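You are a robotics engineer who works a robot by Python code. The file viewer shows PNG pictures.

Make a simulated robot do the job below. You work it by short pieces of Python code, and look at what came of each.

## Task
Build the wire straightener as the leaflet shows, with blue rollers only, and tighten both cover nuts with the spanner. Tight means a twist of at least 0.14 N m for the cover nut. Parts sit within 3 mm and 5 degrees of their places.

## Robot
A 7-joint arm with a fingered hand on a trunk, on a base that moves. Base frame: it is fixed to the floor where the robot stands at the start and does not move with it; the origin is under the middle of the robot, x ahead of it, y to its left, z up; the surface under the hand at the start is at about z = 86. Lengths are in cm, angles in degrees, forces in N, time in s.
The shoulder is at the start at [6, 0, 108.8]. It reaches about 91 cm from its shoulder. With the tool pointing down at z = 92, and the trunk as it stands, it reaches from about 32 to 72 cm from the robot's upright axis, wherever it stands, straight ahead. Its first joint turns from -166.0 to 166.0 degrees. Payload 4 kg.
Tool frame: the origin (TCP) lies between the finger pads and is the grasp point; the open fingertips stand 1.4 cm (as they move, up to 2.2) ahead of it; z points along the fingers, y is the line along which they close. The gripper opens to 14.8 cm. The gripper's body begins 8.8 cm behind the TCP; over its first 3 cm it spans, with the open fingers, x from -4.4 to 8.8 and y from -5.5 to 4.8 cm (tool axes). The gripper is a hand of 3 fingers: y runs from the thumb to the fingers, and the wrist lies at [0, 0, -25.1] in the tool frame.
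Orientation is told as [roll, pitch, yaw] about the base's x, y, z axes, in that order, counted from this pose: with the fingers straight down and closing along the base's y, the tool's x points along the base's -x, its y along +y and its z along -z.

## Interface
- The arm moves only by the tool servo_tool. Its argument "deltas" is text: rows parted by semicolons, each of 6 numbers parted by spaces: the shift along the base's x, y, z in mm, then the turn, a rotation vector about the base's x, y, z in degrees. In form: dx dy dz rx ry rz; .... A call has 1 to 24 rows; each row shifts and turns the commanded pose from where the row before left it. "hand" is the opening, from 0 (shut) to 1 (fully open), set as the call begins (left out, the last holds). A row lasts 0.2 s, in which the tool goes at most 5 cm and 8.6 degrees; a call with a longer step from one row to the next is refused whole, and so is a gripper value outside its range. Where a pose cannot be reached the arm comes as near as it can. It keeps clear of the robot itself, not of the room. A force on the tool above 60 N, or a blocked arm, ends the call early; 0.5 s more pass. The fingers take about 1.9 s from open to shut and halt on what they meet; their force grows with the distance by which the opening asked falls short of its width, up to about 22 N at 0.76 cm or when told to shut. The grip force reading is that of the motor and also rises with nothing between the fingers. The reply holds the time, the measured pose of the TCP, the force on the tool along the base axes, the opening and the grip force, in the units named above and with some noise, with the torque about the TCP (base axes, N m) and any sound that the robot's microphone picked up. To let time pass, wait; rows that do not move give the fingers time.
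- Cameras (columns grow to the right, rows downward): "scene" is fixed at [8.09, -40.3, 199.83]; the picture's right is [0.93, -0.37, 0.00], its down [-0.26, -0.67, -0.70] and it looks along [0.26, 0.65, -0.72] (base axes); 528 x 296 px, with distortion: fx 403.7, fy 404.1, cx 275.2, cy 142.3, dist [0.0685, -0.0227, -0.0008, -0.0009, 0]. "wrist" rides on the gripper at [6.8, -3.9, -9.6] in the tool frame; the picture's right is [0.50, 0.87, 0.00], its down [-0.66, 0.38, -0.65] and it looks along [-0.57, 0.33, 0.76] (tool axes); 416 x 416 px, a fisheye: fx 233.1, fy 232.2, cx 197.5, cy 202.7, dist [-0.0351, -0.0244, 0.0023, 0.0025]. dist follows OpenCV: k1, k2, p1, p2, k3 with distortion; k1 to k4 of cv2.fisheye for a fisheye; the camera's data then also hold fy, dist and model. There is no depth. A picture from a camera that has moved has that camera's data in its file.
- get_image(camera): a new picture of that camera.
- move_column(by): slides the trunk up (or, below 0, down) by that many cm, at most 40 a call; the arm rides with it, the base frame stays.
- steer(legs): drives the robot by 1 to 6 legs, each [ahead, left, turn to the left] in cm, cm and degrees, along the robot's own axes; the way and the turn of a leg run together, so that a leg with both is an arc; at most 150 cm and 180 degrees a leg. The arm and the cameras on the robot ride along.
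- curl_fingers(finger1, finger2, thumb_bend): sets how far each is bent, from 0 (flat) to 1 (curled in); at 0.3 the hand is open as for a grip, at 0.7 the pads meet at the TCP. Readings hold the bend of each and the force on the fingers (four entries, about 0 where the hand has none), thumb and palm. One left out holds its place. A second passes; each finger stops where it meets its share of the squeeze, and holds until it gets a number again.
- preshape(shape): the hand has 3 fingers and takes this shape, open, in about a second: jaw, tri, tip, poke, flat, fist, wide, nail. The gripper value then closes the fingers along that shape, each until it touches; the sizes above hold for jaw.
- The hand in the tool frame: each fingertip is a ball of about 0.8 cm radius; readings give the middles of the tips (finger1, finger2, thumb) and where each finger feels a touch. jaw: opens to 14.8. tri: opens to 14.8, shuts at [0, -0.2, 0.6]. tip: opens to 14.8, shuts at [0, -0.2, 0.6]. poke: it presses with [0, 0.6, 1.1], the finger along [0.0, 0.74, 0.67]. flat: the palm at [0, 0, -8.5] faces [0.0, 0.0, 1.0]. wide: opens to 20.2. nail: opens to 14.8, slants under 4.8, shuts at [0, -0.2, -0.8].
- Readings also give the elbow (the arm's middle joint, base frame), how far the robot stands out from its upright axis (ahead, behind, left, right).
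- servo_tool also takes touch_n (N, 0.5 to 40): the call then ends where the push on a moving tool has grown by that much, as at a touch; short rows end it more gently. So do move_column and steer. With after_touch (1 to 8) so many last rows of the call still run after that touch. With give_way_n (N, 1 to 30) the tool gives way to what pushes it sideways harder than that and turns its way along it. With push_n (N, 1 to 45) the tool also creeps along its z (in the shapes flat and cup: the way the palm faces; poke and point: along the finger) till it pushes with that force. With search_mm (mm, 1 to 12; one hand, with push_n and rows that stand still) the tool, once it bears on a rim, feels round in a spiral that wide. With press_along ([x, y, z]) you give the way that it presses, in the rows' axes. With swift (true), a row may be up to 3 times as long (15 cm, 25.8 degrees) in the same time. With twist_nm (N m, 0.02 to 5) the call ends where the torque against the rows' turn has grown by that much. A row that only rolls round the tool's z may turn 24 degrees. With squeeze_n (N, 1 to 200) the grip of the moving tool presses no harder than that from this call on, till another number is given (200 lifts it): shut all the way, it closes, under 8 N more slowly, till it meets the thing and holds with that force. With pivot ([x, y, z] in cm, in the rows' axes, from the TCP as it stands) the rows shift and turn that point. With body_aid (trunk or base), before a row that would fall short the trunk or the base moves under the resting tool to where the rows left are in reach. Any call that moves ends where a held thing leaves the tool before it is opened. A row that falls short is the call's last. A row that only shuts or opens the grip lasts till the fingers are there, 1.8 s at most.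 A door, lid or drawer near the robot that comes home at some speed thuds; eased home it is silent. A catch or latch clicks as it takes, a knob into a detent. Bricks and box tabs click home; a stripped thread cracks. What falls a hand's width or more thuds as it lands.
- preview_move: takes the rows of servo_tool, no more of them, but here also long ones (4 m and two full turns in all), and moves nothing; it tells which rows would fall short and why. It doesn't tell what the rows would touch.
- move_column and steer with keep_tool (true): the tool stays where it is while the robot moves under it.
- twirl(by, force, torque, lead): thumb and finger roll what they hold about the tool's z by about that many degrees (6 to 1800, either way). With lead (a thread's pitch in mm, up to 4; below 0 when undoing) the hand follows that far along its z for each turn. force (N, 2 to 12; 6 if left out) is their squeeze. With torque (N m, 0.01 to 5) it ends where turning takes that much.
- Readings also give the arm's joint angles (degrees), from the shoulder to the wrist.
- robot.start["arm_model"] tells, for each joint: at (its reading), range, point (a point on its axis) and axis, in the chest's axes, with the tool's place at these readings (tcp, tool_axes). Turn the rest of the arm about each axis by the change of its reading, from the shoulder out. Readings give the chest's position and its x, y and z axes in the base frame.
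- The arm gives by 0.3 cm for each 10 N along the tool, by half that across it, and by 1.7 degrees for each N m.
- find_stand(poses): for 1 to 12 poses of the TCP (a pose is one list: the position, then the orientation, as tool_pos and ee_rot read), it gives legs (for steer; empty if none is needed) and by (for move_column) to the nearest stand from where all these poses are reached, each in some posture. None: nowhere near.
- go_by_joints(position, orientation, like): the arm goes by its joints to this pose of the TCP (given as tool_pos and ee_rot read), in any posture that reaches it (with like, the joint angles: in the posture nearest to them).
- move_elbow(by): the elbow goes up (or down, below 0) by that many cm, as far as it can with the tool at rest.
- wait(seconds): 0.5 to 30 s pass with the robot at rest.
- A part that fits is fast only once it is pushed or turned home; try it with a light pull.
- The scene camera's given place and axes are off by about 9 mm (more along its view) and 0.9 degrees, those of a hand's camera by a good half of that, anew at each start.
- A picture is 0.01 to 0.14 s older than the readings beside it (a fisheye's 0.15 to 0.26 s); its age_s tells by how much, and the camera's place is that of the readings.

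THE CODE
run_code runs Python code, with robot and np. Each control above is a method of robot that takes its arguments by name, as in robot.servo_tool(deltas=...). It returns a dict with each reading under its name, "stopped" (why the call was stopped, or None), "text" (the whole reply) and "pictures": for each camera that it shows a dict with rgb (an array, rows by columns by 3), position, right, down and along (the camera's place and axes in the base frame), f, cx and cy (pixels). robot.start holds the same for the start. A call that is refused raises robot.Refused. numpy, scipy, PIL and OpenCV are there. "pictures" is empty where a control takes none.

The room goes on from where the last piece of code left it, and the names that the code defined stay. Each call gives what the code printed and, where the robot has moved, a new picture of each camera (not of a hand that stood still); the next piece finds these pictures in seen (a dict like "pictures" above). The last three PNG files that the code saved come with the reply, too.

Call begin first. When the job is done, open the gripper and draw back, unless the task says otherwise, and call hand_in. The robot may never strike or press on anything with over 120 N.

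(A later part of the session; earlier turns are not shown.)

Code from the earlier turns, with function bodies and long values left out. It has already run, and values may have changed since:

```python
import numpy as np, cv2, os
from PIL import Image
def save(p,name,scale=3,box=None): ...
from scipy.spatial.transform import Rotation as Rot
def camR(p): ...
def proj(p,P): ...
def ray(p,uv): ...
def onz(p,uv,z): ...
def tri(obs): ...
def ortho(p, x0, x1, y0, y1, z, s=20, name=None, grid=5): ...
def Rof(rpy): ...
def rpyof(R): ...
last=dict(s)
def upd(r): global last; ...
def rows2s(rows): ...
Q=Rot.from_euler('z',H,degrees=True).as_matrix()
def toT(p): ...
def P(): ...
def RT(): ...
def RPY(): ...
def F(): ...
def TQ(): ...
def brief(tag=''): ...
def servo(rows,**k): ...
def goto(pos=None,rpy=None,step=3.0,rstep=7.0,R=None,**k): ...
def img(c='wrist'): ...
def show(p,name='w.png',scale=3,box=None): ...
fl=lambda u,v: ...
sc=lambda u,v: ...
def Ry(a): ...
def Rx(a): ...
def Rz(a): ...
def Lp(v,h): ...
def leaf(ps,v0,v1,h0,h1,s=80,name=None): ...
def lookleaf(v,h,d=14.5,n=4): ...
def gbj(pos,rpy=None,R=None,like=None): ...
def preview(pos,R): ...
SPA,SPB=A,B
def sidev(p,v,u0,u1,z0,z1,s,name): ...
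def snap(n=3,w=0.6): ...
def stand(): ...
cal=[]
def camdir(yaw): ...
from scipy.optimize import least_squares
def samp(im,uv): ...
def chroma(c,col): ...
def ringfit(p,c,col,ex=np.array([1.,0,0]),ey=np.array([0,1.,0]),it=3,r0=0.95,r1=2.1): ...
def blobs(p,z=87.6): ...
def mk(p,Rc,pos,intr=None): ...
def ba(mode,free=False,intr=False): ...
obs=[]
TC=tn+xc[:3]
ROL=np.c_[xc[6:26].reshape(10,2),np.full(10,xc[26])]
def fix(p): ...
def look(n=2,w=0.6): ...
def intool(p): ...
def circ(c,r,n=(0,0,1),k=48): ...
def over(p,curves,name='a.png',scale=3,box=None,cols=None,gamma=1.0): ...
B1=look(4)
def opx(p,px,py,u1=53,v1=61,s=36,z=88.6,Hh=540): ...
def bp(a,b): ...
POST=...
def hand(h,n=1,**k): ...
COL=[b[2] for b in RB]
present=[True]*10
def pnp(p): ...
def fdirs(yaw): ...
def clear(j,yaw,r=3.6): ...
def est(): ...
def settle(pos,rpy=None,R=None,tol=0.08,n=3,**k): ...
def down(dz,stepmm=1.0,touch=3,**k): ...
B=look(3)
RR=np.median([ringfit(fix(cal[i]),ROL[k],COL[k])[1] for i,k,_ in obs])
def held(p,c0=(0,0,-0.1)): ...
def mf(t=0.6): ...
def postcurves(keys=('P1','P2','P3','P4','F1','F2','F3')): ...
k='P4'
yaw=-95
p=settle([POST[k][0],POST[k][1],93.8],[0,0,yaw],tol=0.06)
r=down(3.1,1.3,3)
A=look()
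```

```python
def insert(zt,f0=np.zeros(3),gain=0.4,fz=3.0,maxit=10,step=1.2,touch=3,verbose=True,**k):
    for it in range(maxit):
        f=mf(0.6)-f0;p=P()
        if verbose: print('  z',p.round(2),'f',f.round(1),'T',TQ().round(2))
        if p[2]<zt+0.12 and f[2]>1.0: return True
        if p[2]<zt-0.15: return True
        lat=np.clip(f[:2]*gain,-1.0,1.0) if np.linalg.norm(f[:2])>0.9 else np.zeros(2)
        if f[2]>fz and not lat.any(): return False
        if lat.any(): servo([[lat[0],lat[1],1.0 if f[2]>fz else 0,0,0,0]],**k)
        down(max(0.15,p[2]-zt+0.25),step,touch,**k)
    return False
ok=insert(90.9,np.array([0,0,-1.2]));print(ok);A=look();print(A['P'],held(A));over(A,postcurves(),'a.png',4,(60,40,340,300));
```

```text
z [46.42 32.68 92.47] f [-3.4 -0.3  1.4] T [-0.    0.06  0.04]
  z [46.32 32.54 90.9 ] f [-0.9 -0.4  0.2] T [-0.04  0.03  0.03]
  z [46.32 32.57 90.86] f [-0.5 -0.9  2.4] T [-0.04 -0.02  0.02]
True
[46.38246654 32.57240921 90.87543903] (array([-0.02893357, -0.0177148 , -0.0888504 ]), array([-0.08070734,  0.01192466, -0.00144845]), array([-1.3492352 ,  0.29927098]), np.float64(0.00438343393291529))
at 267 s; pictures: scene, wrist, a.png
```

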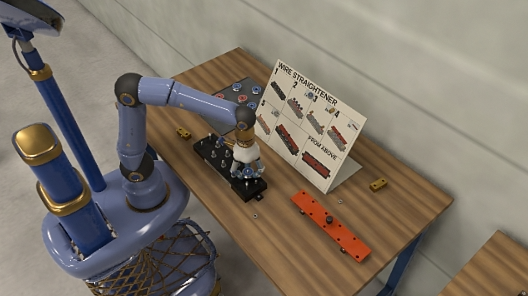

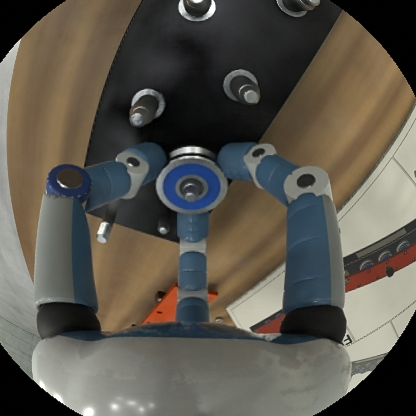

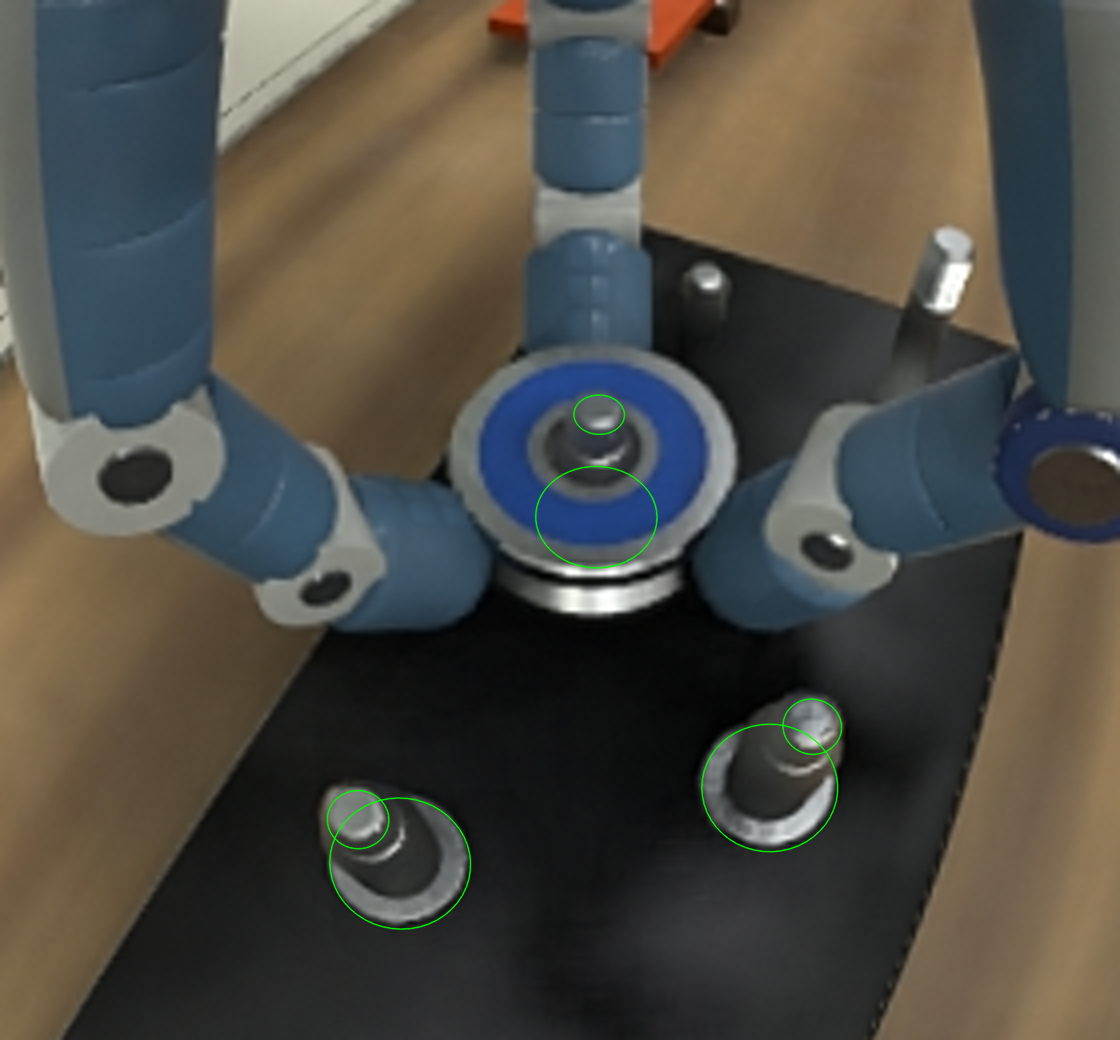

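```python
hand(0.33,2);servo([[0,0,8,0,0,0]]*3+[[0,0,15,0,0,0]]*3);brief();A=look()
print(ringfit(A,[POST['P4'][0],POST['P4'][1],90.95],'b'))
fA,fB=fix(SPA),fix(SPB)
print('top left',tri([(fA,fl(832,310)),(fB,fl(941,590))]))
print('bottom left',onz(B1,[(415.5-668.5/4,259.5-50.5/4)],86.2))
print('foot back left',onz(fA,[fl(1016,671)],86.2),onz(fB,[fl(1024,810)],86.2))
print('ring',tri([(fA,fl(903,562)),(fB,fl(903,692))]),onz(fA,[fl(903,562)],86.5),onz(fB,[fl(903,692)],86.5))
print('gusset foot',onz(fA,[fl(990,566)],86.2),onz(fB,[fl(994,703)],86.2))
print('foot back right',onz(fA,[fl(869,349)],86.2),onz(fB,[fl(846,440)],86.2))
```

```text
t 269.6 P [46.23 32.61 97.84] rpy [  0.2  -0.1 -94.8] F [-0.2 -0.7  0.1] T [-0.03  0.02 -0.01] gap 4.91 gf 0.1 stop None
(array([46.28819782, 32.5780318 , 90.95      ]), np.float64(1.578167253232258), np.float64(0.007420326037601665), 72)
top left (array([ 77.2495388 ,  52.45250417, 112.25496683]), [array([ 0.41, -0.29]), array([-0.44,  0.3 ])])
bottom left [[62.42388708 52.75760187 86.2       ]]
foot back left [[81.16196652 52.53779158 86.2       ]] [[81.04759061 52.59503183 86.2       ]]
ring (array([86.14493163, 39.6674416 , 86.46700205]), [array([ 0.08, -0.05]), array([-0.08,  0.05])]) [[86.11182533 39.69907067 86.5       ]] [[86.159955   39.68919375 86.5       ]]
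gusset foot [[80.1256178  44.07572166 86.2       ]] [[80.09288226 44.2571972  86.2       ]]
foot back right [[80.91909923 10.49853867 86.2       ]] [[80.88806853 10.68824564 86.2       ]]
at 270 s; pictures: scene, wrist
```

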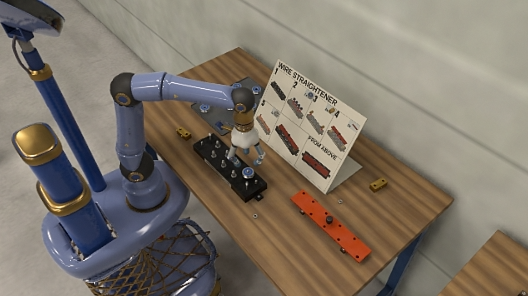

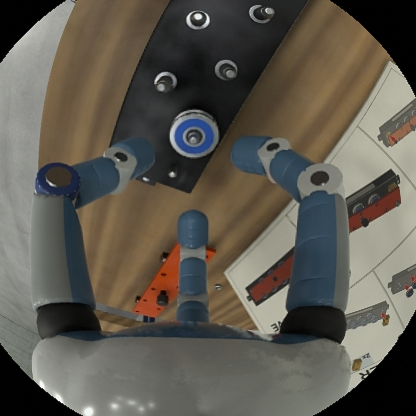

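```python
def pick_roller(j,yaw,zapp=92.0,h=0.35):
    c=ROL[j].copy()
    goto([52,62,97],[0,0,yaw],hand=h)
    goto([c[0],c[1],zapp],[0,0,yaw]);A=look();f=ringfit(A,c,'b');print(' seen at',None if f is None else (f[0].round(2),round(f[1],3)),'elbow',(Q.T@last['elbow']).round(1),last['joint angles'])
    if f is not None and f[2]<0.05 and np.linalg.norm(f[0]-c)<0.5: c=(c+f[0])/2
    p=settle([c[0],c[1],89.8],[0,0,yaw])
    r=down(p[2]-87.97,2,2.5);brief(' at roller')
    if P()[2]>88.25: raise RuntimeError('touched early')
    hand(0,3,squeeze_n=10);upd(robot.wait(seconds=0.5));print(' grip',last['finger_gap'],last['finger forces'])
    if not 3.2<last['finger_gap']<4.1: raise RuntimeError('bad grip')
    present[j]=False
    servo([[0,0,4,0,0,0]]*3+[[0,0,10,0,0,0]]*2)
    goto([52,62,97],[0,0,yaw],step=2.5)
def place_roller(k,yaw):
    c=POST[k]
    goto([c[0],c[1],96.5],[0,0,yaw],step=2.5);A=look();hh=held(A);print(' held',hh[0].round(2),hh[2].round(1))
    off=(Rof([0,0,yaw])@hh[0])
    if np.abs(off).max()>0.4: raise RuntimeError('odd hold')
    p=settle([c[0]-off[0],c[1]-off[1],93.7],[0,0,yaw],tol=0.06);f0=mf()
    down(2.6,1.3,3);ok=insert(90.9,f0)
    if not ok: raise RuntimeError('not seated')
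    hand(0.31,2);brief(' opened');r=servo([[0,0,6,0,0,0]]*3,touch_n=4);brief(' up');servo([[0,0,15,0,0,0]]*3)
    A=look();f=ringfit(A,[c[0],c[1],90.95],'b');print(' result',(f[0][:2]-c).round(2),round(f[1],3))
pick_roller(6,-50);place_roller('F3',-25)
```

```text
seen at (array([55.22, 73.05, 87.99]), np.float64(1.594)) elbow [ 25.9  60.8 123.7] [-1.9, 5.8, 19.8, 103.4, -2.0, 71.2, -18.2]
 at roller t 278.8 P [55.23 73.22 87.82] rpy [  0.    0.  -49.9] F [ 1.  -0.   1.4] T [ 0.02  0.   -0.01] gap 5.23 gf 0.1 stop None
 grip 3.68 [5.8, 6.9, 0.1, 0.0, 6.5, 0.0]
 held [ 0.02 -0.05 -0.12] [-0.4  0.6]
  z [42.31 35.5  92.29] f [-0.9  2.7 -0.3] T [ 0.03 -0.03 -0.03]
  z [42.36 35.55 90.81] f [0.3 0.6 1.8] T [0.03 0.01 0.  ]
 opened t 301.4 P [42.35 35.54 90.79] rpy [ -0.3  -0.3 -24.8] F [-0.3 -1.   0.7] T [-0.01  0.03 -0.02] gap 4.65 gf 0.0 stop None
 up t 302.5 P [42.25 35.45 92.58] rpy [ -0.3  -0.3 -24.8] F [-0.1 -0.6  0.2] T [ 0.03 -0.02  0.01] gap 4.65 gf 0.0 stop None
 result [-0.06 -0.04] 1.578
at 304 s; pictures: scene, wrist
```

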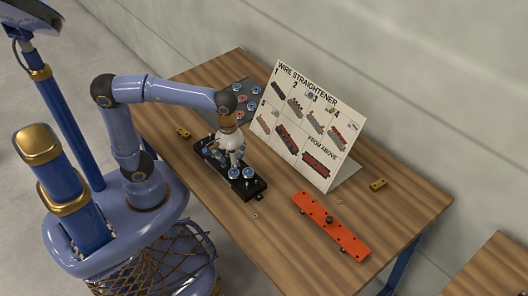

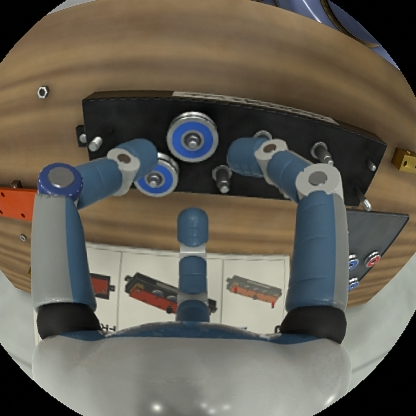

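```python
pick_roller(4,-95);place_roller('P3',-95)
for j in (0,1,2,3):
    print(j,[(y,round(float(clear(j,y,3.4)),1)) for y in range(-140,-10,15)])
    for z in (88,90,92):
        print('  ',z,end=' ');d=np.r_[ROL[j,:2],z]-P();print(robot.preview_move(deltas=rows2s([list(Q@d*10)+[0,0,0]]))['text'][:120])
```

```text
seen at (array([64.13, 67.43, 87.99]), np.float64(1.575)) elbow [ 32.6  59.5 121.7] [2.5, 18.0, 15.9, 87.7, -5.0, 75.0, 18.6]
 at roller t 313.3 P [64.39 67.64 87.98] rpy [  0.   0. -95.] F [ 0.  -0.6 -0.5] T [-0.04 -0.01  0.  ] gap 5.38 gf 0.0 stop None
 grip 3.81 [5.7, 6.2, 0.0, 0.0, 5.7, 0.0]
 held [-0.29 -0.25 -0.08] [-0.9  0.1]
  z [46.53 39.02 91.23] f [-0.5 -2.3  0.8] T [ 0.01 -0.01 -0.02]
  z [46.59 38.78 90.87] f [0.2 0.4 0.9] T [ 0.04 -0.    0.  ]
  z [46.62 38.79 90.84] f [ 0.1 -0.3  2.8] T [ 0.04 -0.04 -0.01]
 opened t 336.5 P [46.55 38.88 90.82] rpy [ -0.3  -0.5 -94.9] F [-0.3  0.1 -0.2] T [0.   0.01 0.  ] gap 4.64 gf 0.0 stop None
 up t 337.6 P [46.51 38.91 92.6 ] rpy [ -0.3  -0.5 -94.9] F [-0.2  0.2  0.7] T [ 0.01 -0.    0.  ] gap 4.72 gf 0.1 stop None
 result [-0.01  0.  ] 1.586
0 [(-140, 1.7), (-125, 1.8), (-110, 2.2), (-95, 1.8), (-80, 1.7), (-65, 2.0), (-50, 2.6), (-35, 2.0), (-20, 1.7)]
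   88 every row is in reach
fingertips at the last pose, as now bent (base frame): [[54.4, 92.5, 87.3], [55.7, 87.3, 87.3], [5
   90 every row is in reach
fingertips at the last pose, as now bent (base frame): [[54.4, 92.5, 89.3], [55.7, 87.3, 89.3], [5
   92 every row is in reach
fingertips at the last pose, as now bent (base frame): [[54.4, 92.5, 91.3], [55.7, 87.3, 91.3], [5
1 [(-140, 1.3), (-125, 0.5), (-110, -0.1), (-95, -0.2), (-80, 0.1), (-65, 0.8), (-50, 1.6), (-35, 2.2), (-20, 1.3)]
   88 every row is in reach
fingertips at the last pose, as now bent (base frame): [[54.9, 84.4, 87.3], [56.2, 79.2, 87.3], [5
   90 every row is in reach
fingertips at the last pose, as now bent (base frame): [[54.9, 84.4, 89.3], [56.2, 79.2, 89.3], [5
   92 every row is in reach
fingertips at the last pose, as now bent (base frame): [[54.9, 84.4, 91.3], [56.2, 79.2, 91.3], [5
2 [(-140, 1.9), (-125, 2.1), (-110, 2.7), (-95, 2.5), (-80, 2.4), (-65, 2.6), (-50, 2.7), (-35, 2.1), (-20, 1.9)]
   88 every row is in reach
fingertips at the last pose, as now bent (base frame): [[47.2, 97.6, 87.3], [48.5, 92.5, 87.3], [4
   90 every row is in reach
fingertips at the last pose, as now bent (base frame): [[47.2, 97.6, 89.3], [48.5, 92.5, 89.3], [4
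   92 every row is in reach
fingertips at the last pose, as now bent (base frame): [[47.2, 97.6, 91.3], [48.5, 92.5, 91.3], [4
3 [(-140, 0.1), (-125, 0.8), (-110, 1.1), (-95, 0.6), (-80, 0.2), (-65, -0.2), (-50, -0.1), (-35, -0.2), (-20, 0.1)]
   88 every row is in reach
fingertips at the last pose, as now bent (base frame): [[48.8, 83.2, 87.3], [50.1, 78.1, 87.3], [4
   90 every row is in reach
fingertips at the last pose, as now bent (base frame): [[48.8, 83.2, 89.3], [50.1, 78.1, 89.3], [4
   92 every row is in reach
fingertips at the last pose, as now bent (base frame): [[48.8, 83.2, 91.3], [50.1, 78.1, 91.3], [4
at 339 s; pictures: scene, wrist
```

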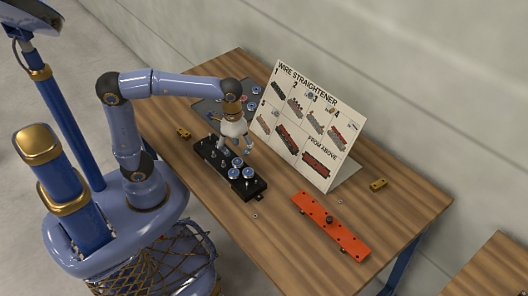

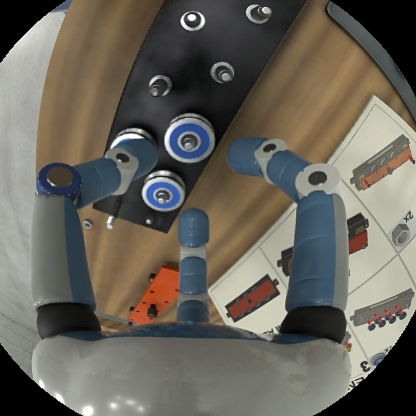

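```python
CMD=P().copy();CR=RT().copy()
def resync():
    global CMD,CR
    CMD=P().copy();CR=RT().copy()
_servo=servo
def servo(rows,**k):
    global CMD,CR
    r=_servo(rows,**k);a=np.array(rows,float);d=a[:,:3].sum(0)/10
    special=any(x in k for x in ('push_n','give_way_n','pivot','body_aid','search_mm','after_touch'))
    Rn=CR
    for row in a: Rn=Rot.from_rotvec(row[3:],degrees=True).as_matrix()@Rn
    if special or (r['stopped'] and np.linalg.norm(d)<1e-6): resync()
    elif r['stopped']:
        e=d/np.linalg.norm(d);CMD=CMD+e*((P()-CMD)@e)
        if np.abs(a[:,3:]).sum()>0.5: CR=RT().copy()
        if np.linalg.norm(P()-CMD)>0.5: resync()
    else:
        CMD=CMD+d;CR=Rn;err=P()-CMD;rv=Rot.from_matrix(RT()@CR.T).as_rotvec(degrees=True)
        if np.linalg.norm(F())<4.5 and (np.linalg.norm(err)>0.6 or np.linalg.norm(rv)>2): print('(resync',err.round(2),rv.round(1),')');resync()
        elif np.linalg.norm(d)>1 and np.linalg.norm(F())<4.5:
            CMD=CMD+0.25*err;CR=Rot.from_rotvec(0.25*rv,degrees=True).as_matrix()@CR
    return r
def goto(pos=None,rpy=None,step=3.0,rstep=7.0,R=None,**k):
    d=np.zeros(3) if pos is None else np.array(pos,float)-CMD
    Rb=R if R is not None else (CR if rpy is None else Rof(rpy))
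    rv=Rot.from_matrix(Rb@CR.T).as_rotvec(degrees=True)
    n=int(max(1,np.ceil(np.linalg.norm(d)/step),np.ceil(np.linalg.norm(rv)/rstep)))
    row=list(d*10/n)+list(rv/n)
    while n>0:
        m=min(n,24); r=servo([row]*m,**k); n-=m
        if r['stopped']: print('STOP',r['stopped'][:90]);break
    return r
def settle(pos,rpy=None,R=None,tol=0.08,**k):
    goto(pos,rpy,R=R,**k);upd(robot.wait(seconds=0.5));p,Rr=est();return p
def downto(xy,z,stepmm=1.5,touch=3,**k):
    return goto([xy[0],xy[1],z],step=stepmm/10,touch_n=touch,**k)
def pick_roller(j,yaw,zapp=92.0,h=0.35):
    c=ROL[j].copy()
    goto([52,62,97],[0,0,yaw],hand=h)
    goto([c[0],c[1],zapp],[0,0,yaw]);A=look();f=ringfit(A,c,'b');print(' seen at',None if f is None else (f[0].round(2),round(f[1],3)),'elbow',(Q.T@last['elbow']).round(1),last['joint angles'])
    if f is not None and f[2]<0.05 and np.linalg.norm(f[0]-c)<0.5: c=(c+f[0])/2
    p=settle([c[0],c[1],89.8],[0,0,yaw]);print(' above',(p[:2]-c[:2]).round(2))
    downto(c,87.97,2,2.5);brief(' at roller')
    if P()[2]>88.25: raise RuntimeError('touched early')
    hand(0,3,squeeze_n=10);upd(robot.wait(seconds=0.5));print(' grip',last['finger_gap'],last['finger forces'])
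    if not 3.2<last['finger_gap']<4.1: raise RuntimeError('bad grip')
    present[j]=False
    servo([[0,0,4,0,0,0]]*3+[[0,0,10,0,0,0]]*2)
    goto([52,62,97],[0,0,yaw],step=2.5)
def place_roller(k,yaw):
    c=POST[k]
    goto([c[0],c[1],96.5],[0,0,yaw],step=2.5);A=look();hh=held(A);print(' held',hh[0].round(2),hh[2].round(1))
    off=(Rof([0,0,yaw])@hh[0])
    if np.abs(off).max()>0.4: raise RuntimeError('odd hold')
    xy=c-off[:2]
    p=settle([xy[0],xy[1],93.7],[0,0,yaw]);f0=mf();print(' above',(p[:2]-xy).round(2))
    downto(xy,91.1,1.3,3);ok=insert(90.9,f0)
    if not ok: raise RuntimeError('not seated')
    hand(0.31,2);brief(' opened');r=servo([[0,0,6,0,0,0]]*3,touch_n=4);brief(' up');servo([[0,0,15,0,0,0]]*3)
    A=look();f=ringfit(A,[c[0],c[1],90.95],'b');print(' result',(f[0][:2]-c).round(2),round(f[1],3))
pick_roller(2,-60,h=0.37);place_roller('F2',-25)
```

```text
seen at (array([73.55, 75.45, 87.99]), np.float64(1.59)) elbow [ 42.8  64.9 114.4] [-10.6, 40.2, 12.3, 52.2, -7.5, 88.0, -9.9]
 above [ 0.06 -0.02]
STOP stopped in row 10: the force on the tool changed by as much as was asked; the commanded po
 at roller t 348.1 P [73.5  75.51 88.27] rpy [  0.5   0.3 -60.2] F [0.9 0.6 1.1] T [ 0.02 -0.01  0.04] gap 5.56 gf 0.0 stop stopped in row 10: the force on the tool changed by as much as was asked; the commanded pose now lies on the row's line, as far along as the tool got
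Traceback (most recent call last):
  File "code43", line 62, in <module>
    pick_roller(2,-60,h=0.37);place_roller('F2',-25)
    ~~~~~~~~~~~^^^^^^^^^^^^^^
  File "code43", line 45, in pick_roller
    if P()[2]>88.25: raise RuntimeError('touched early')
                     ^^^^^^^^^^^^^^^^^^^^^^^^^^^^^^^^^^^
RuntimeError: touched early
at 348 s; pictures: scene, wrist
```

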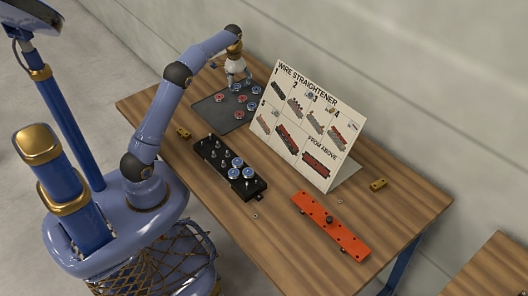

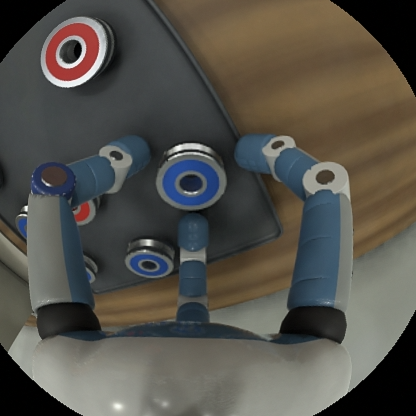

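```python
print(last['finger forces'],last.get('touch'))
servo([[0,0,10,0,0,0]]*3)
def grab(j,yaw,h=0.35):
    c=ROL[j].copy()
    p=settle([c[0],c[1],89.8],[0,0,yaw],hand=h);print(' above',(p[:2]-c[:2]).round(2))
    downto(c,87.97,2,2.5);brief(' at roller')
    if P()[2]>88.2: raise RuntimeError('touched early')
    hand(0,3,squeeze_n=10);upd(robot.wait(seconds=0.5));print(' grip',last['finger_gap'],last['finger forces'])
    if not 3.2<last['finger_gap']<4.1: raise RuntimeError('bad grip')
    present[j]=False
    servo([[0,0,4,0,0,0]]*3+[[0,0,10,0,0,0]]*2)
    goto([52,62,97],[0,0,yaw],step=2.5)
goto([ROL[2,0],ROL[2,1],91.5],[0,0,-120]);grab(2,-120);place_roller('F2',-25)
```

```text
[1.1, 0.0, 0.0, 0.0, 0.1, 0.1] [[2.95, 1.64, 1.48], None, None]
 above [-0.08  0.15]
 at roller t 354.7 P [73.67 75.53 88.16] rpy [   0.1   -0.2 -120. ] F [-0.9  0.1 -0.2] T [0.02 0.   0.04] gap 4.98 gf 0.1 stop None
 grip 3.21 [6.2, 6.8, 0.0, 0.1, 7.5, 0.0]
 held [-0.09  0.06  0.16] [0.6 1.1]
 above [-0.11  0.13]
STOP stopped in row 13: the force on the tool changed by as much as was asked; the commanded po
  z [42.3  41.59 92.36] f [ 1.1 -0.3 -0.7] T [ 0.02 -0.09 -0.02]
  z [42.23 41.51 91.06] f [0.9 0.2 1.4] T [ 0.05 -0.05  0.01]
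  z [42.25 41.53 91.08] f [ 0.  -0.1  0.7] T [-0.02  0.01  0.02]
  z [42.26 41.54 91.07] f [ 0.2 -0.   0.9] T [-0.03 -0.   -0.01]
  z [42.26 41.55 91.07] f [-0.4  0.1  0.4] T [ 0.02 -0.02 -0.01]
  z [42.25 41.53 91.08] f [-0.4 -0.3  1.2] T [0.02 0.02 0.01]
  z [42.25 41.54 91.07] f [-0.1 -0.3  0.9] T [-0.01  0.    0.02]
  z [42.25 41.55 91.06] f [-0.3 -0.2  2.5] T [-0.03 -0.01  0.02]
  z [42.25 41.55 91.07] f [-0.4 -0.3  1.7] T [ 0.02 -0.02 -0.02]
  z [42.26 41.56 91.08] f [-0.1 -0.2  1.5] T [ 0.02 -0.03 -0.02]
Traceback (most recent call last):
  File "code44", line 14, in <module>
    goto([ROL[2,0],ROL[2,1],91.5],[0,0,-120]);grab(2,-120);place_roller('F2',-25)
                                                           ~~~~~~~~~~~~^^^^^^^^^^
  File "code43", line 59, in place_roller
    if not ok: raise RuntimeError('not seated')
               ^^^^^^^^^^^^^^^^^^^^^^^^^^^^^^^^
RuntimeError: not seated
at 389 s; pictures: scene, wrist
```

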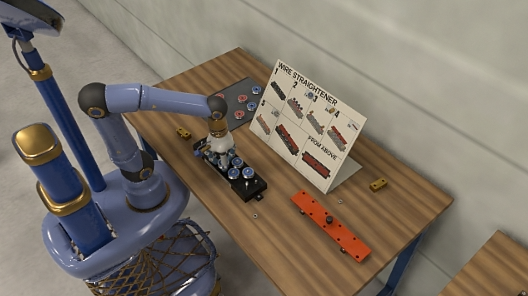

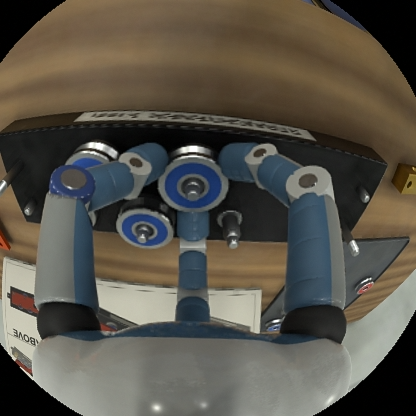

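```python
def release_roller(c):
    hand(0.31,2);brief(' opened');r=servo([[0,0,6,0,0,0]]*3,touch_n=4);brief(' up');servo([[0,0,15,0,0,0]]*3)
    A=look();f=ringfit(A,[c[0],c[1],90.95],'b');print(' result',(f[0][:2]-c).round(2),round(f[1],3))
def place_roller(k,yaw):
    c=POST[k]
    goto([c[0],c[1],96.5],[0,0,yaw],step=2.5);A=look();hh=held(A);print(' held',hh[0].round(2),hh[2].round(1))
    off=(Rof([0,0,yaw])@hh[0])
    if np.abs(off).max()>0.4: raise RuntimeError('odd hold')
    xy=c-off[:2];zt=90.96-off[2]
    p=settle([xy[0],xy[1],93.8],[0,0,yaw]);f0=mf();print(' above',(p[:2]-xy).round(2))
    downto(xy,zt+0.1,1.3,3);ok=insert(zt,f0,maxit=6)
    if not ok: raise RuntimeError('not seated')
    release_roller(c)
release_roller(POST['F2'])
pick_roller(1,-35,zapp=91.5);place_roller('P2',-95)
```

```text
opened t 390.8 P [42.26 41.56 91.07] rpy [ -0.1   0.1 -24.9] F [ 0.5  0.5 -0.6] T [ 0.02 -0.01  0.  ] gap 4.52 gf 0.0 stop None
 up t 392.0 P [42.19 41.59 92.84] rpy [ -0.1   0.  -24.9] F [-0.3  0.8 -0.8] T [0.03 0.01 0.  ] gap 4.5 gf 0.0 stop None
 result [-0.09 -0.07] 1.582
 seen at (array([76.75, 60.56, 87.99]), np.float64(1.593)) elbow [ 44.2  61.5 113.6] [-6.2, 42.0, -11.2, 49.7, 7.7, 88.6, -57.5]
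 above [0.03 0.01]
 at roller t 402.1 P [76.79 60.58 87.89] rpy [  0.4  -0.1 -35.1] F [-0.3 -0.  -0.4] T [-0.01 -0.05 -0.03] gap 5.07 gf 0.0 stop None
 grip 3.55 [9.0, 8.3, 0.1, 0.0, 8.9, 0.0]
 held [ 0.2   0.1  -0.12] [-2.  -0.5]
 above [-0.07  0.09]
  z [46.14 44.48 91.09] f [0.7 0.9 0.3] T [-0.01 -0.02 -0.01]
  z [46.   44.4  90.86] f [-0.   0.9  1.8] T [ 0.01  0.01 -0.01]
 opened t 422.6 P [46.01 44.41 90.86] rpy [ -0.1   0.  -95.1] F [-0.3 -0.1 -0.4] T [-0.03 -0.   -0.01] gap 4.63 gf 0.1 stop None
 up t 423.7 P [46.13 44.39 92.61] rpy [  0.    0.  -95.1] F [-0.2 -0.3  0.1] T [ 0.01  0.01 -0.02] gap 4.64 gf 0.0 stop None
 result [-0.    0.01] 1.589
at 425 s; pictures: scene, wrist
```

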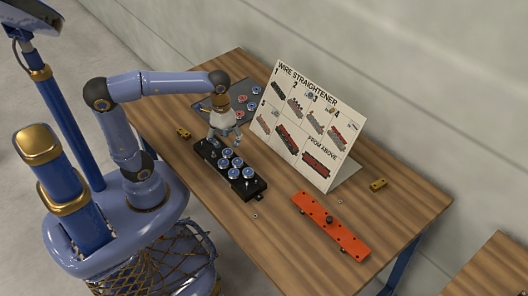

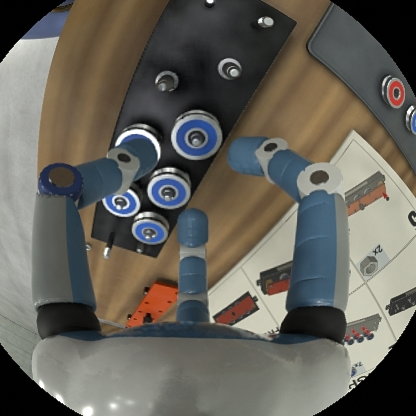

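```python
print([(y,round(float(clear(3,y,3.4)),1)) for y in range(-140,-10,10)])
pick_roller(3,-105);place_roller('F1',-25)
pick_roller(0,-90,zapp=91.3);place_roller('P1',-95)
goto([46,43,101],[0,0,-30]);A=look(3);show(A,'a.png',4,(0,0,416,260))
```

```text
[(-140, 1.3), (-130, 1.9), (-120, 1.6), (-110, 1.1), (-100, 0.7), (-90, 0.5), (-80, 0.2), (-70, -0.1), (-60, -0.2), (-50, -0.0), (-40, 0.3), (-30, 0.7), (-20, 1.3)]
 seen at (array([70.52, 61.32, 87.99]), np.float64(1.6)) elbow [ 37.9  60.6 119.2] [-5.2, 27.8, -4.6, 72.2, 2.2, 80.0, 15.4]
 above [-0.11 -0.12]
 at roller t 433.3 P [70.64 61.26 87.94] rpy [  -0.1    0.  -104.8] F [-0.1 -0.6  0.3] T [-0.04  0.03 -0.03] gap 5.16 gf 0.1 stop None
 grip 3.39 [5.6, 7.1, 0.1, 0.0, 6.7, 0.1]
 held [ 0.13  0.02 -0.06] [-0.1  0.2]
 above [-0.09  0.04]
STOP stopped in row 17: the force on the tool changed by as much as was asked; the commanded po
  z [42.58 47.44 91.91] f [ 0.1  0.9 -0.4] T [-0.03  0.02  0.02]
  z [42.45 47.41 90.83] f [ 0.3  0.5 -0.2] T [-0.03 -0.    0.01]
  z [42.44 47.41 90.83] f [0.7 1.  0.2] T [ 0.02 -0.01  0.04]
  z [42.45 47.43 90.8 ] f [ 0.2 -0.2  2.4] T [ 0.   -0.06 -0.01]
 opened t 456.8 P [42.45 47.4  90.77] rpy [ -0.1   0.2 -25. ] F [-0.   0.5  0. ] T [-0.02 -0.03  0.02] gap 4.42 gf 0.1 stop None
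 up t 457.9 P [42.35 47.43 92.62] rpy [  0.    0.1 -25. ] F [ 1.1 -0.4  0. ] T [-0.   -0.01 -0.01] gap 4.42 gf 0.1 stop None
 result [-0.06  0.  ] 1.582
 seen at (array([78.8 , 68.47, 87.99]), np.float64(1.583)) elbow [ 47.   63.9 108.9] [-10.0, 51.5, -3.6, 31.4, 2.6, 97.0, 7.9]
 above [ 0.07 -0.07]
 at roller t 468.5 P [78.87 68.47 88.05] rpy [  0.1  -0.2 -90.1] F [-0.4 -0.3 -0.1] T [ 0.02  0.   -0.03] gap 5.05 gf 0.1 stop None
 grip 3.64 [5.4, 6.0, 0.1, 0.0, 6.1, 0.0]
 held [ 0.01  0.13 -0.04] [-0.9 -0.2]
 above [-0.26 -0.17]
STOP stopped in row 15: the force on the tool changed by as much as was asked; the commanded po
  z [46.13 50.62 92.06] f [ 0.8 -1.5 -0.4] T [-0.   -0.01  0.03]
  z [46.19 50.56 90.82] f [ 0.3 -0.   1.2] T [-0.    0.06 -0.03]
 opened t 488.5 P [46.19 50.57 90.82] rpy [ -0.1   0.3 -94.8] F [-0.3 -0.1 -0.5] T [-0.01 -0.02  0.02] gap 4.5 gf 0.0 stop None
 up t 489.7 P [46.04 50.55 92.62] rpy [ -0.1   0.3 -94.8] F [-0.1  0.3  0. ] T [-0.02 -0.02  0.01] gap 4.51 gf 0.1 stop None
 result [ 0.02 -0.05] 1.575
at 494 s; pictures: scene, wrist, a.png
```

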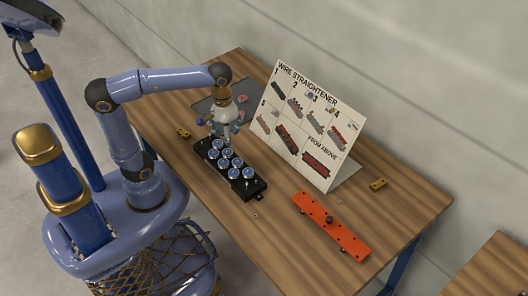

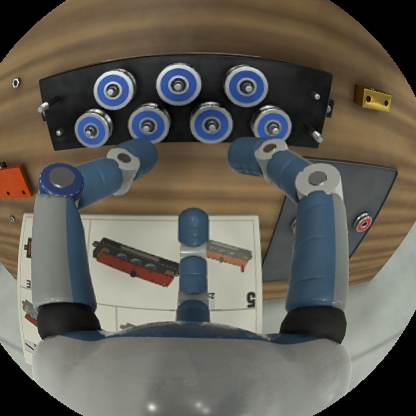

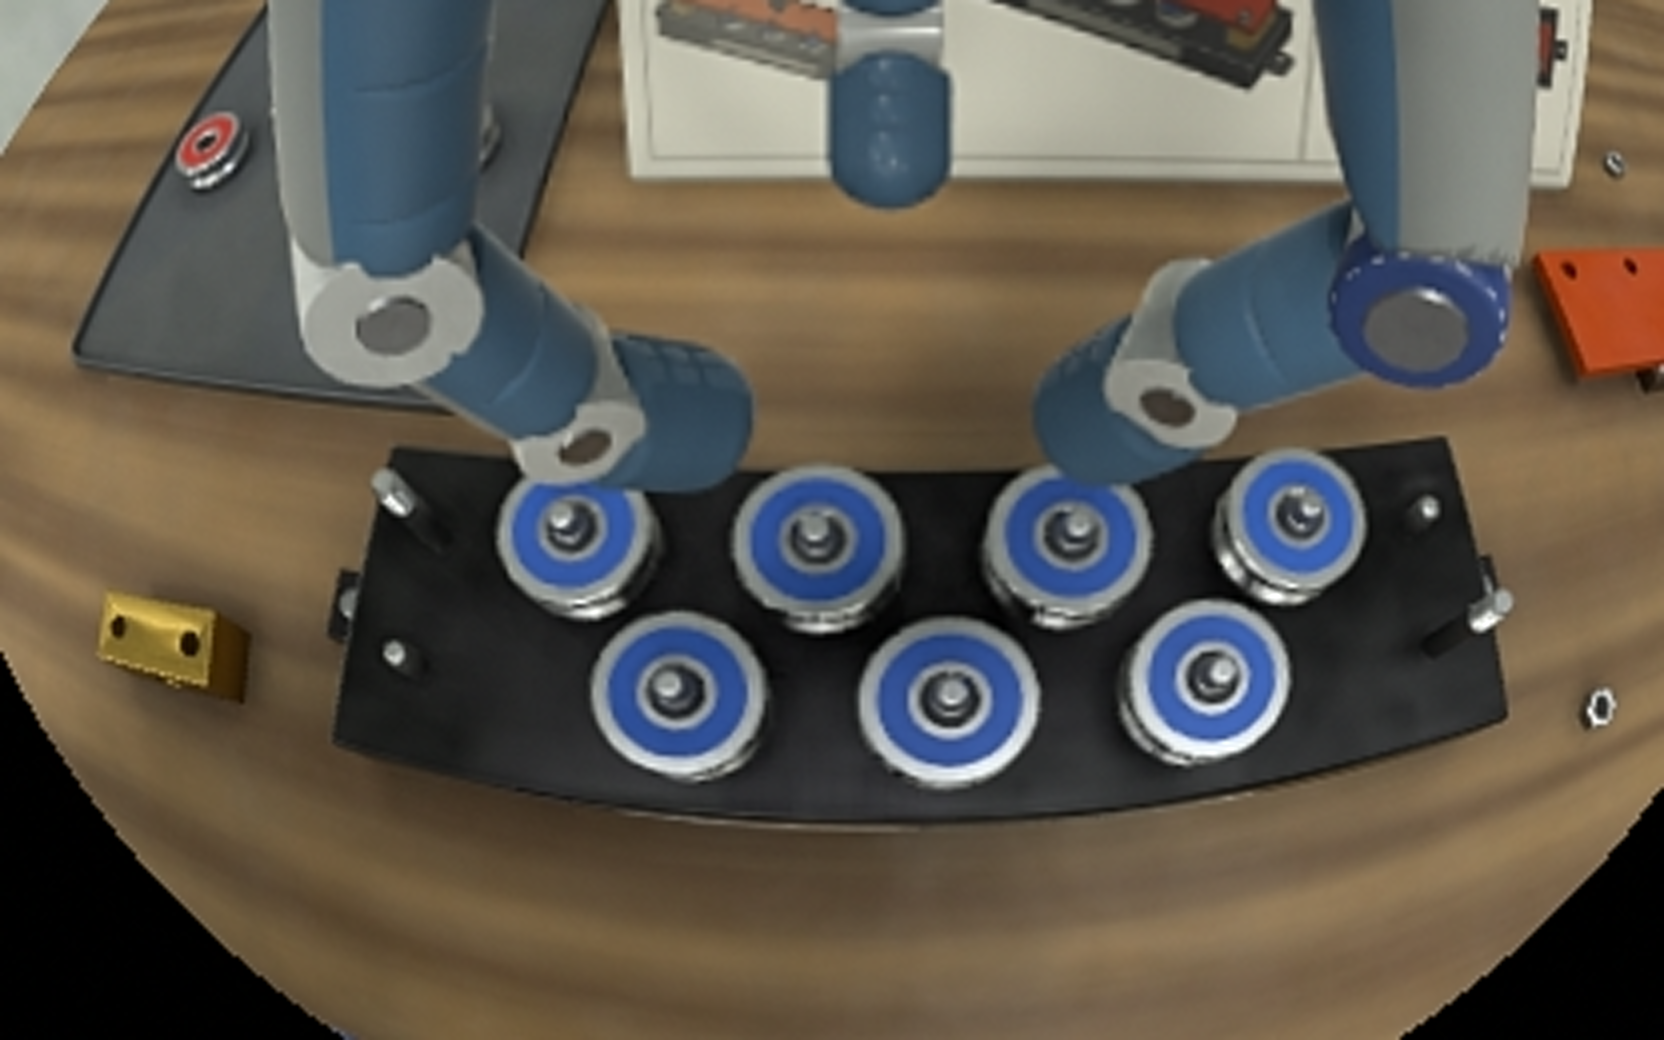

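```python
BK=[]
goto([46,64,99],[0,0,-30],hand=0.7)
for pos,yaw in [((40.5,65.5,91.5),-30),((46,65.5,93),-30),((41,65.5,94),-120),((40.5,65.5,91.5),-210),((36,66,94),-210)]:
    goto([pos[0],pos[1],max(pos[2],95)],[0,0,yaw]);goto(pos,[0,0,yaw]);BK.append(look(4));brief();print((Q.T@last['elbow']).round(1),last['joint angles'])
goto([42,65.5,97],[0,0,-210])
def crop(p,X,half=45,scale=7,gamma=1.0,curves=[]):
    uv=proj(p,np.array(X,float)).round().astype(int);uv=np.clip(uv,half,416-half)
    return over(p,curves,None,scale,(uv[0]-half,uv[1]-half,uv[0]+half,uv[1]+half),gamma=gamma)
Image.fromarray(np.hstack([crop(BK[i],[41,65.5,87.3],65,6) for i in (0,3)])).save('a.png')
Image.fromarray(np.vstack([np.hstack([ortho(BK[i],37,45,61,70,88.4,70,grid=1) for i in r]) for r in ((0,1),(3,4))])).save('b.png')
```

```text
t 498.8 P [40.67 65.42 91.56] rpy [  0.1  -0.1 -29.8] F [-0.1  0.6  1.1] T [-0.04  0.01 -0.01] gap 10.14 gf 0.0 stop None
[  9.8  56.7 123. ] [-16.5, -22.6, -0.7, 130.7, -0.2, 71.9, -44.4]
 t 501.0 P [46.14 65.54 93.03] rpy [  0.2   0.1 -29.9] F [ 0.2  0.8 -0.4] T [-0.01 -0.02  0.02] gap 10.14 gf 0.2 stop None
[ 15.1  58.3 124.4] [-15.9, -13.6, -2.5, 120.8, -0.5, 72.7, -46.7]
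 t 505.1 P [40.89 65.54 94.05] rpy [   0.     0.  -120.1] F [ 0.2 -0.9 -0.2] T [ 0.03 -0.02 -0.02] gap 10.14 gf 0.0 stop None
[  9.1  60.4 123.1] [0.8, -23.3, 11.6, 126.4, 4.7, 76.6, 38.7]
 t 509.5 P [40.53 65.51 91.42] rpy [ -0.   -0.1 150.1] F [0.4 0.1 0. ] T [-0.03  0.01  0.01] gap 10.14 gf 0.0 stop None
[  8.7  65.6 122.5] [22.8, -26.5, 27.2, 130.7, 12.3, 73.6, 118.1]
 t 512.8 P [35.97 65.96 93.88] rpy [ -0.1  -0.1 150.1] F [-0.6 -0.3 -0.3] T [ 0.02 -0.02  0.03] gap 10.14 gf 0.1 stop None
[  7.7  49.7 121. ] [-38.6, -32.1, -10.2, 131.8, -5.4, 80.0, 150.6]
at 514 s; pictures: scene, wrist, a.png, b.png
```

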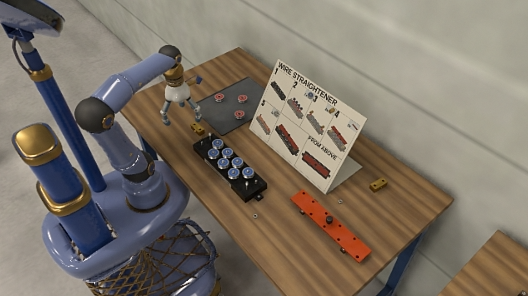

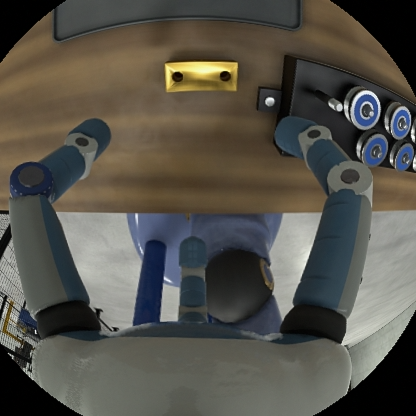

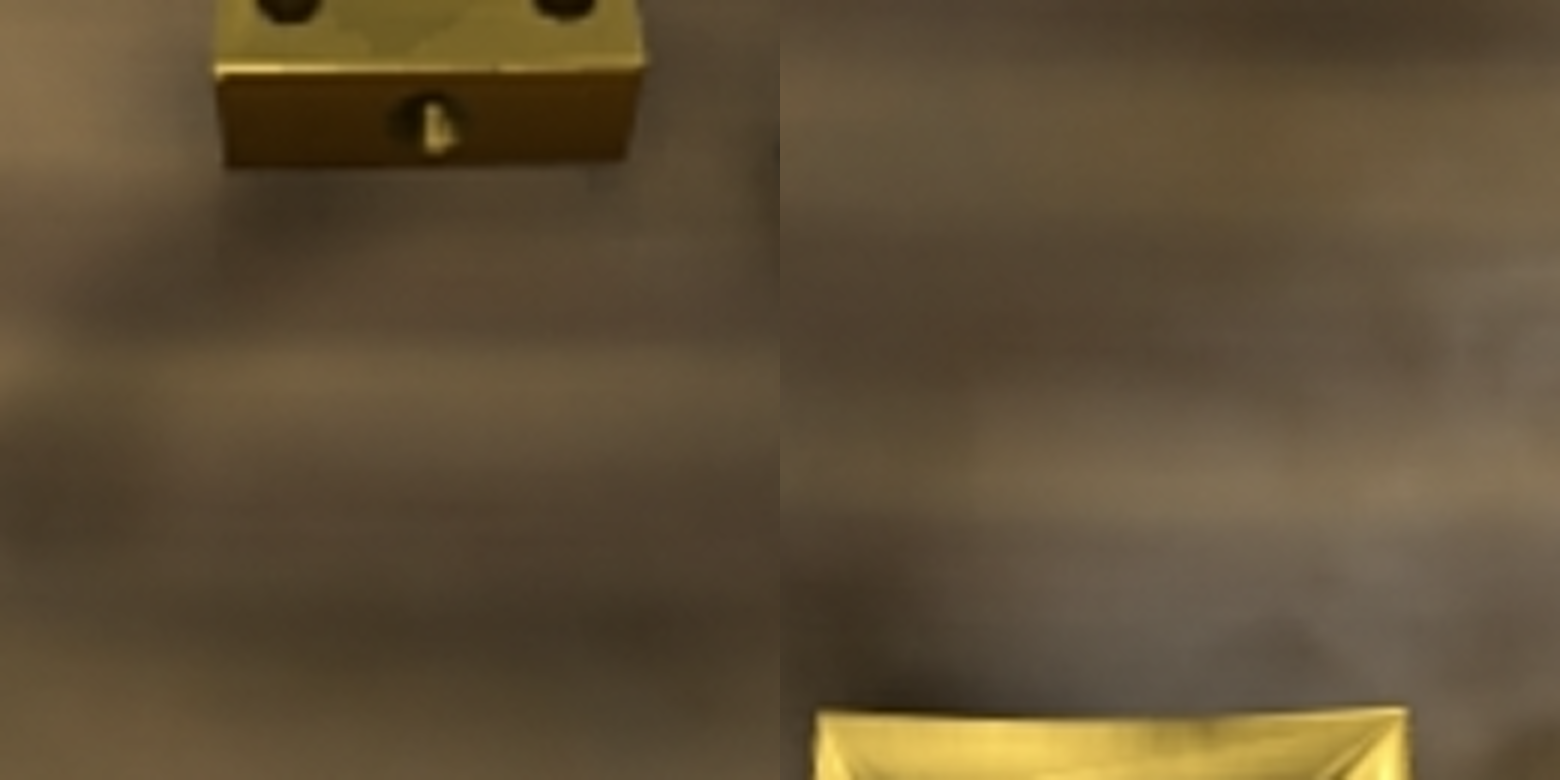

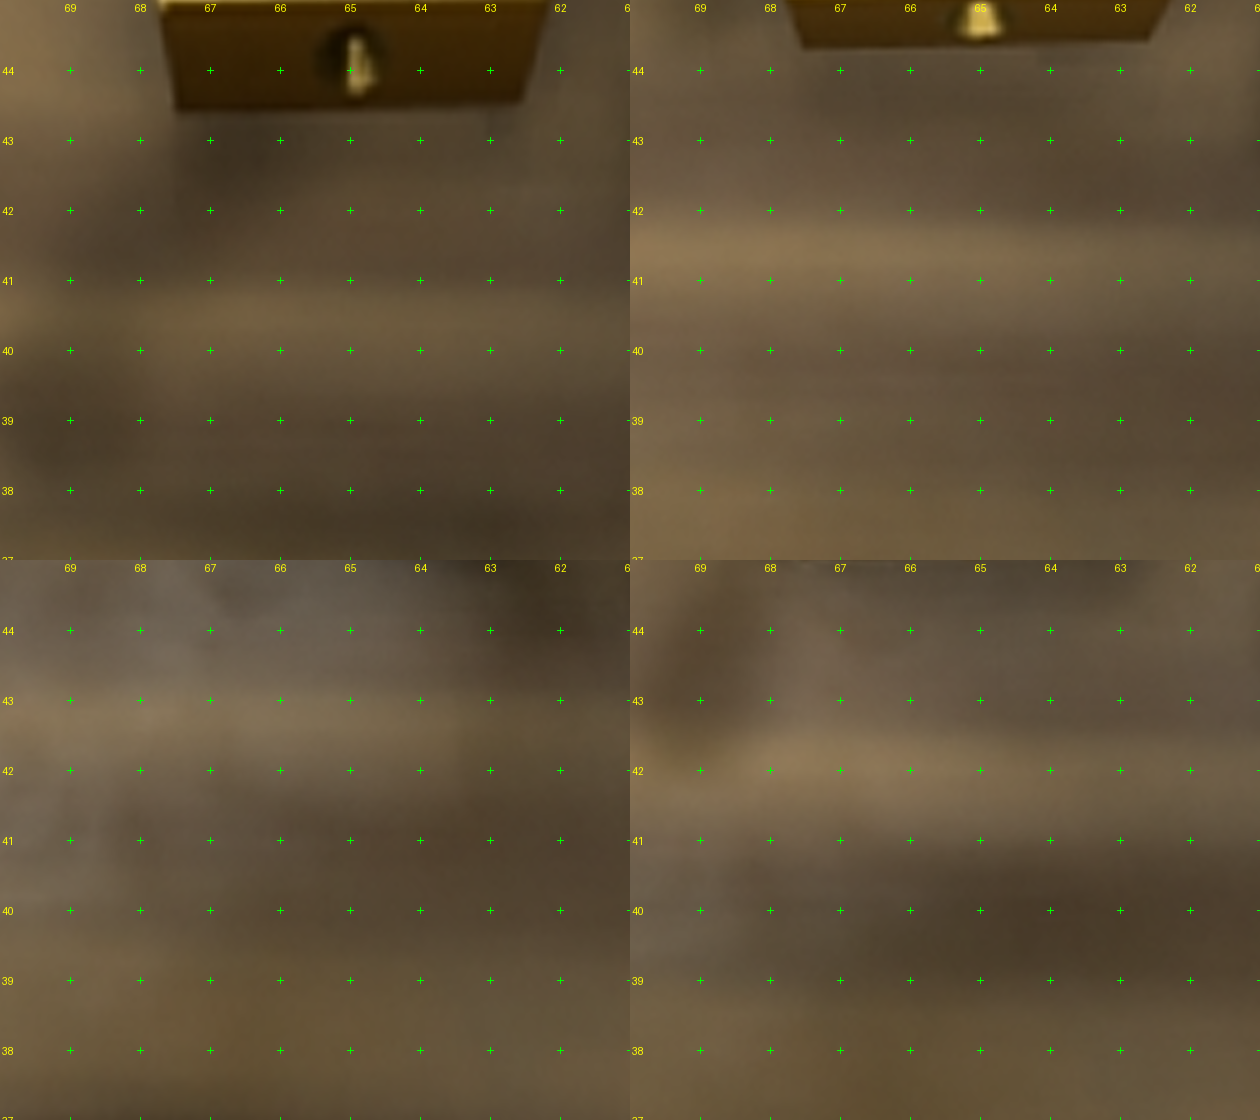

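```python
ims=[ortho(p,35,52,57,73,88.5,25,grid=2) for p in (B1,fix(cal[2]),A,BK[0],BK[1],BK[2],BK[3],BK[4])]
Image.fromarray(np.vstack([np.hstack(ims[:4]),np.hstack(ims[4:])])).save('a.png')
show(BK[0],'b.png',3)
print(last['text'])
```

```text
t: 513.9
tool_pos: [19.31, 75.45, 96.97]
ee_rot: [0.0, -0.3, 168.3]
force: [-0.4, 0.3, 0.5]
ft_torque: [0.02, -0.02, 0.01]
finger_gap: 10.14
gripper_force: 0.1
shape: tri
bend: [0.42, 0.42, 0.43]
finger forces: [0.0, 0.0, 0.0, 0.0, 0.1, 0.0]
fingertips: [[5.11, 2.92, 0.65], [-5.07, 2.91, 0.53], [0.05, -6.08, 0.63]]
joint angles: [-37.4, -22.5, -15.6, 120.2, -5.8, 81.8, 143.4]
elbow: [-5.18, 54.22, 123.46]
joints allow a turn about the tool's z of: [30.0, -360.0]
trunk travel left (down, up): [-34.3, 24.7]
robot x, y, heading: [-6.24, 61.0, 17.9]
stands out: [39.6, 34.4, 34.0, 31.2]
chest position: [-6.13, 60.62, 90.66]
chest axes: [[0.9515, 0.3078, 0.0002], [-0.3078, 0.9515, 0.0], [-0.0002, 0.0, 1.0]]
at 514 s; pictures: a.png, b.png
```

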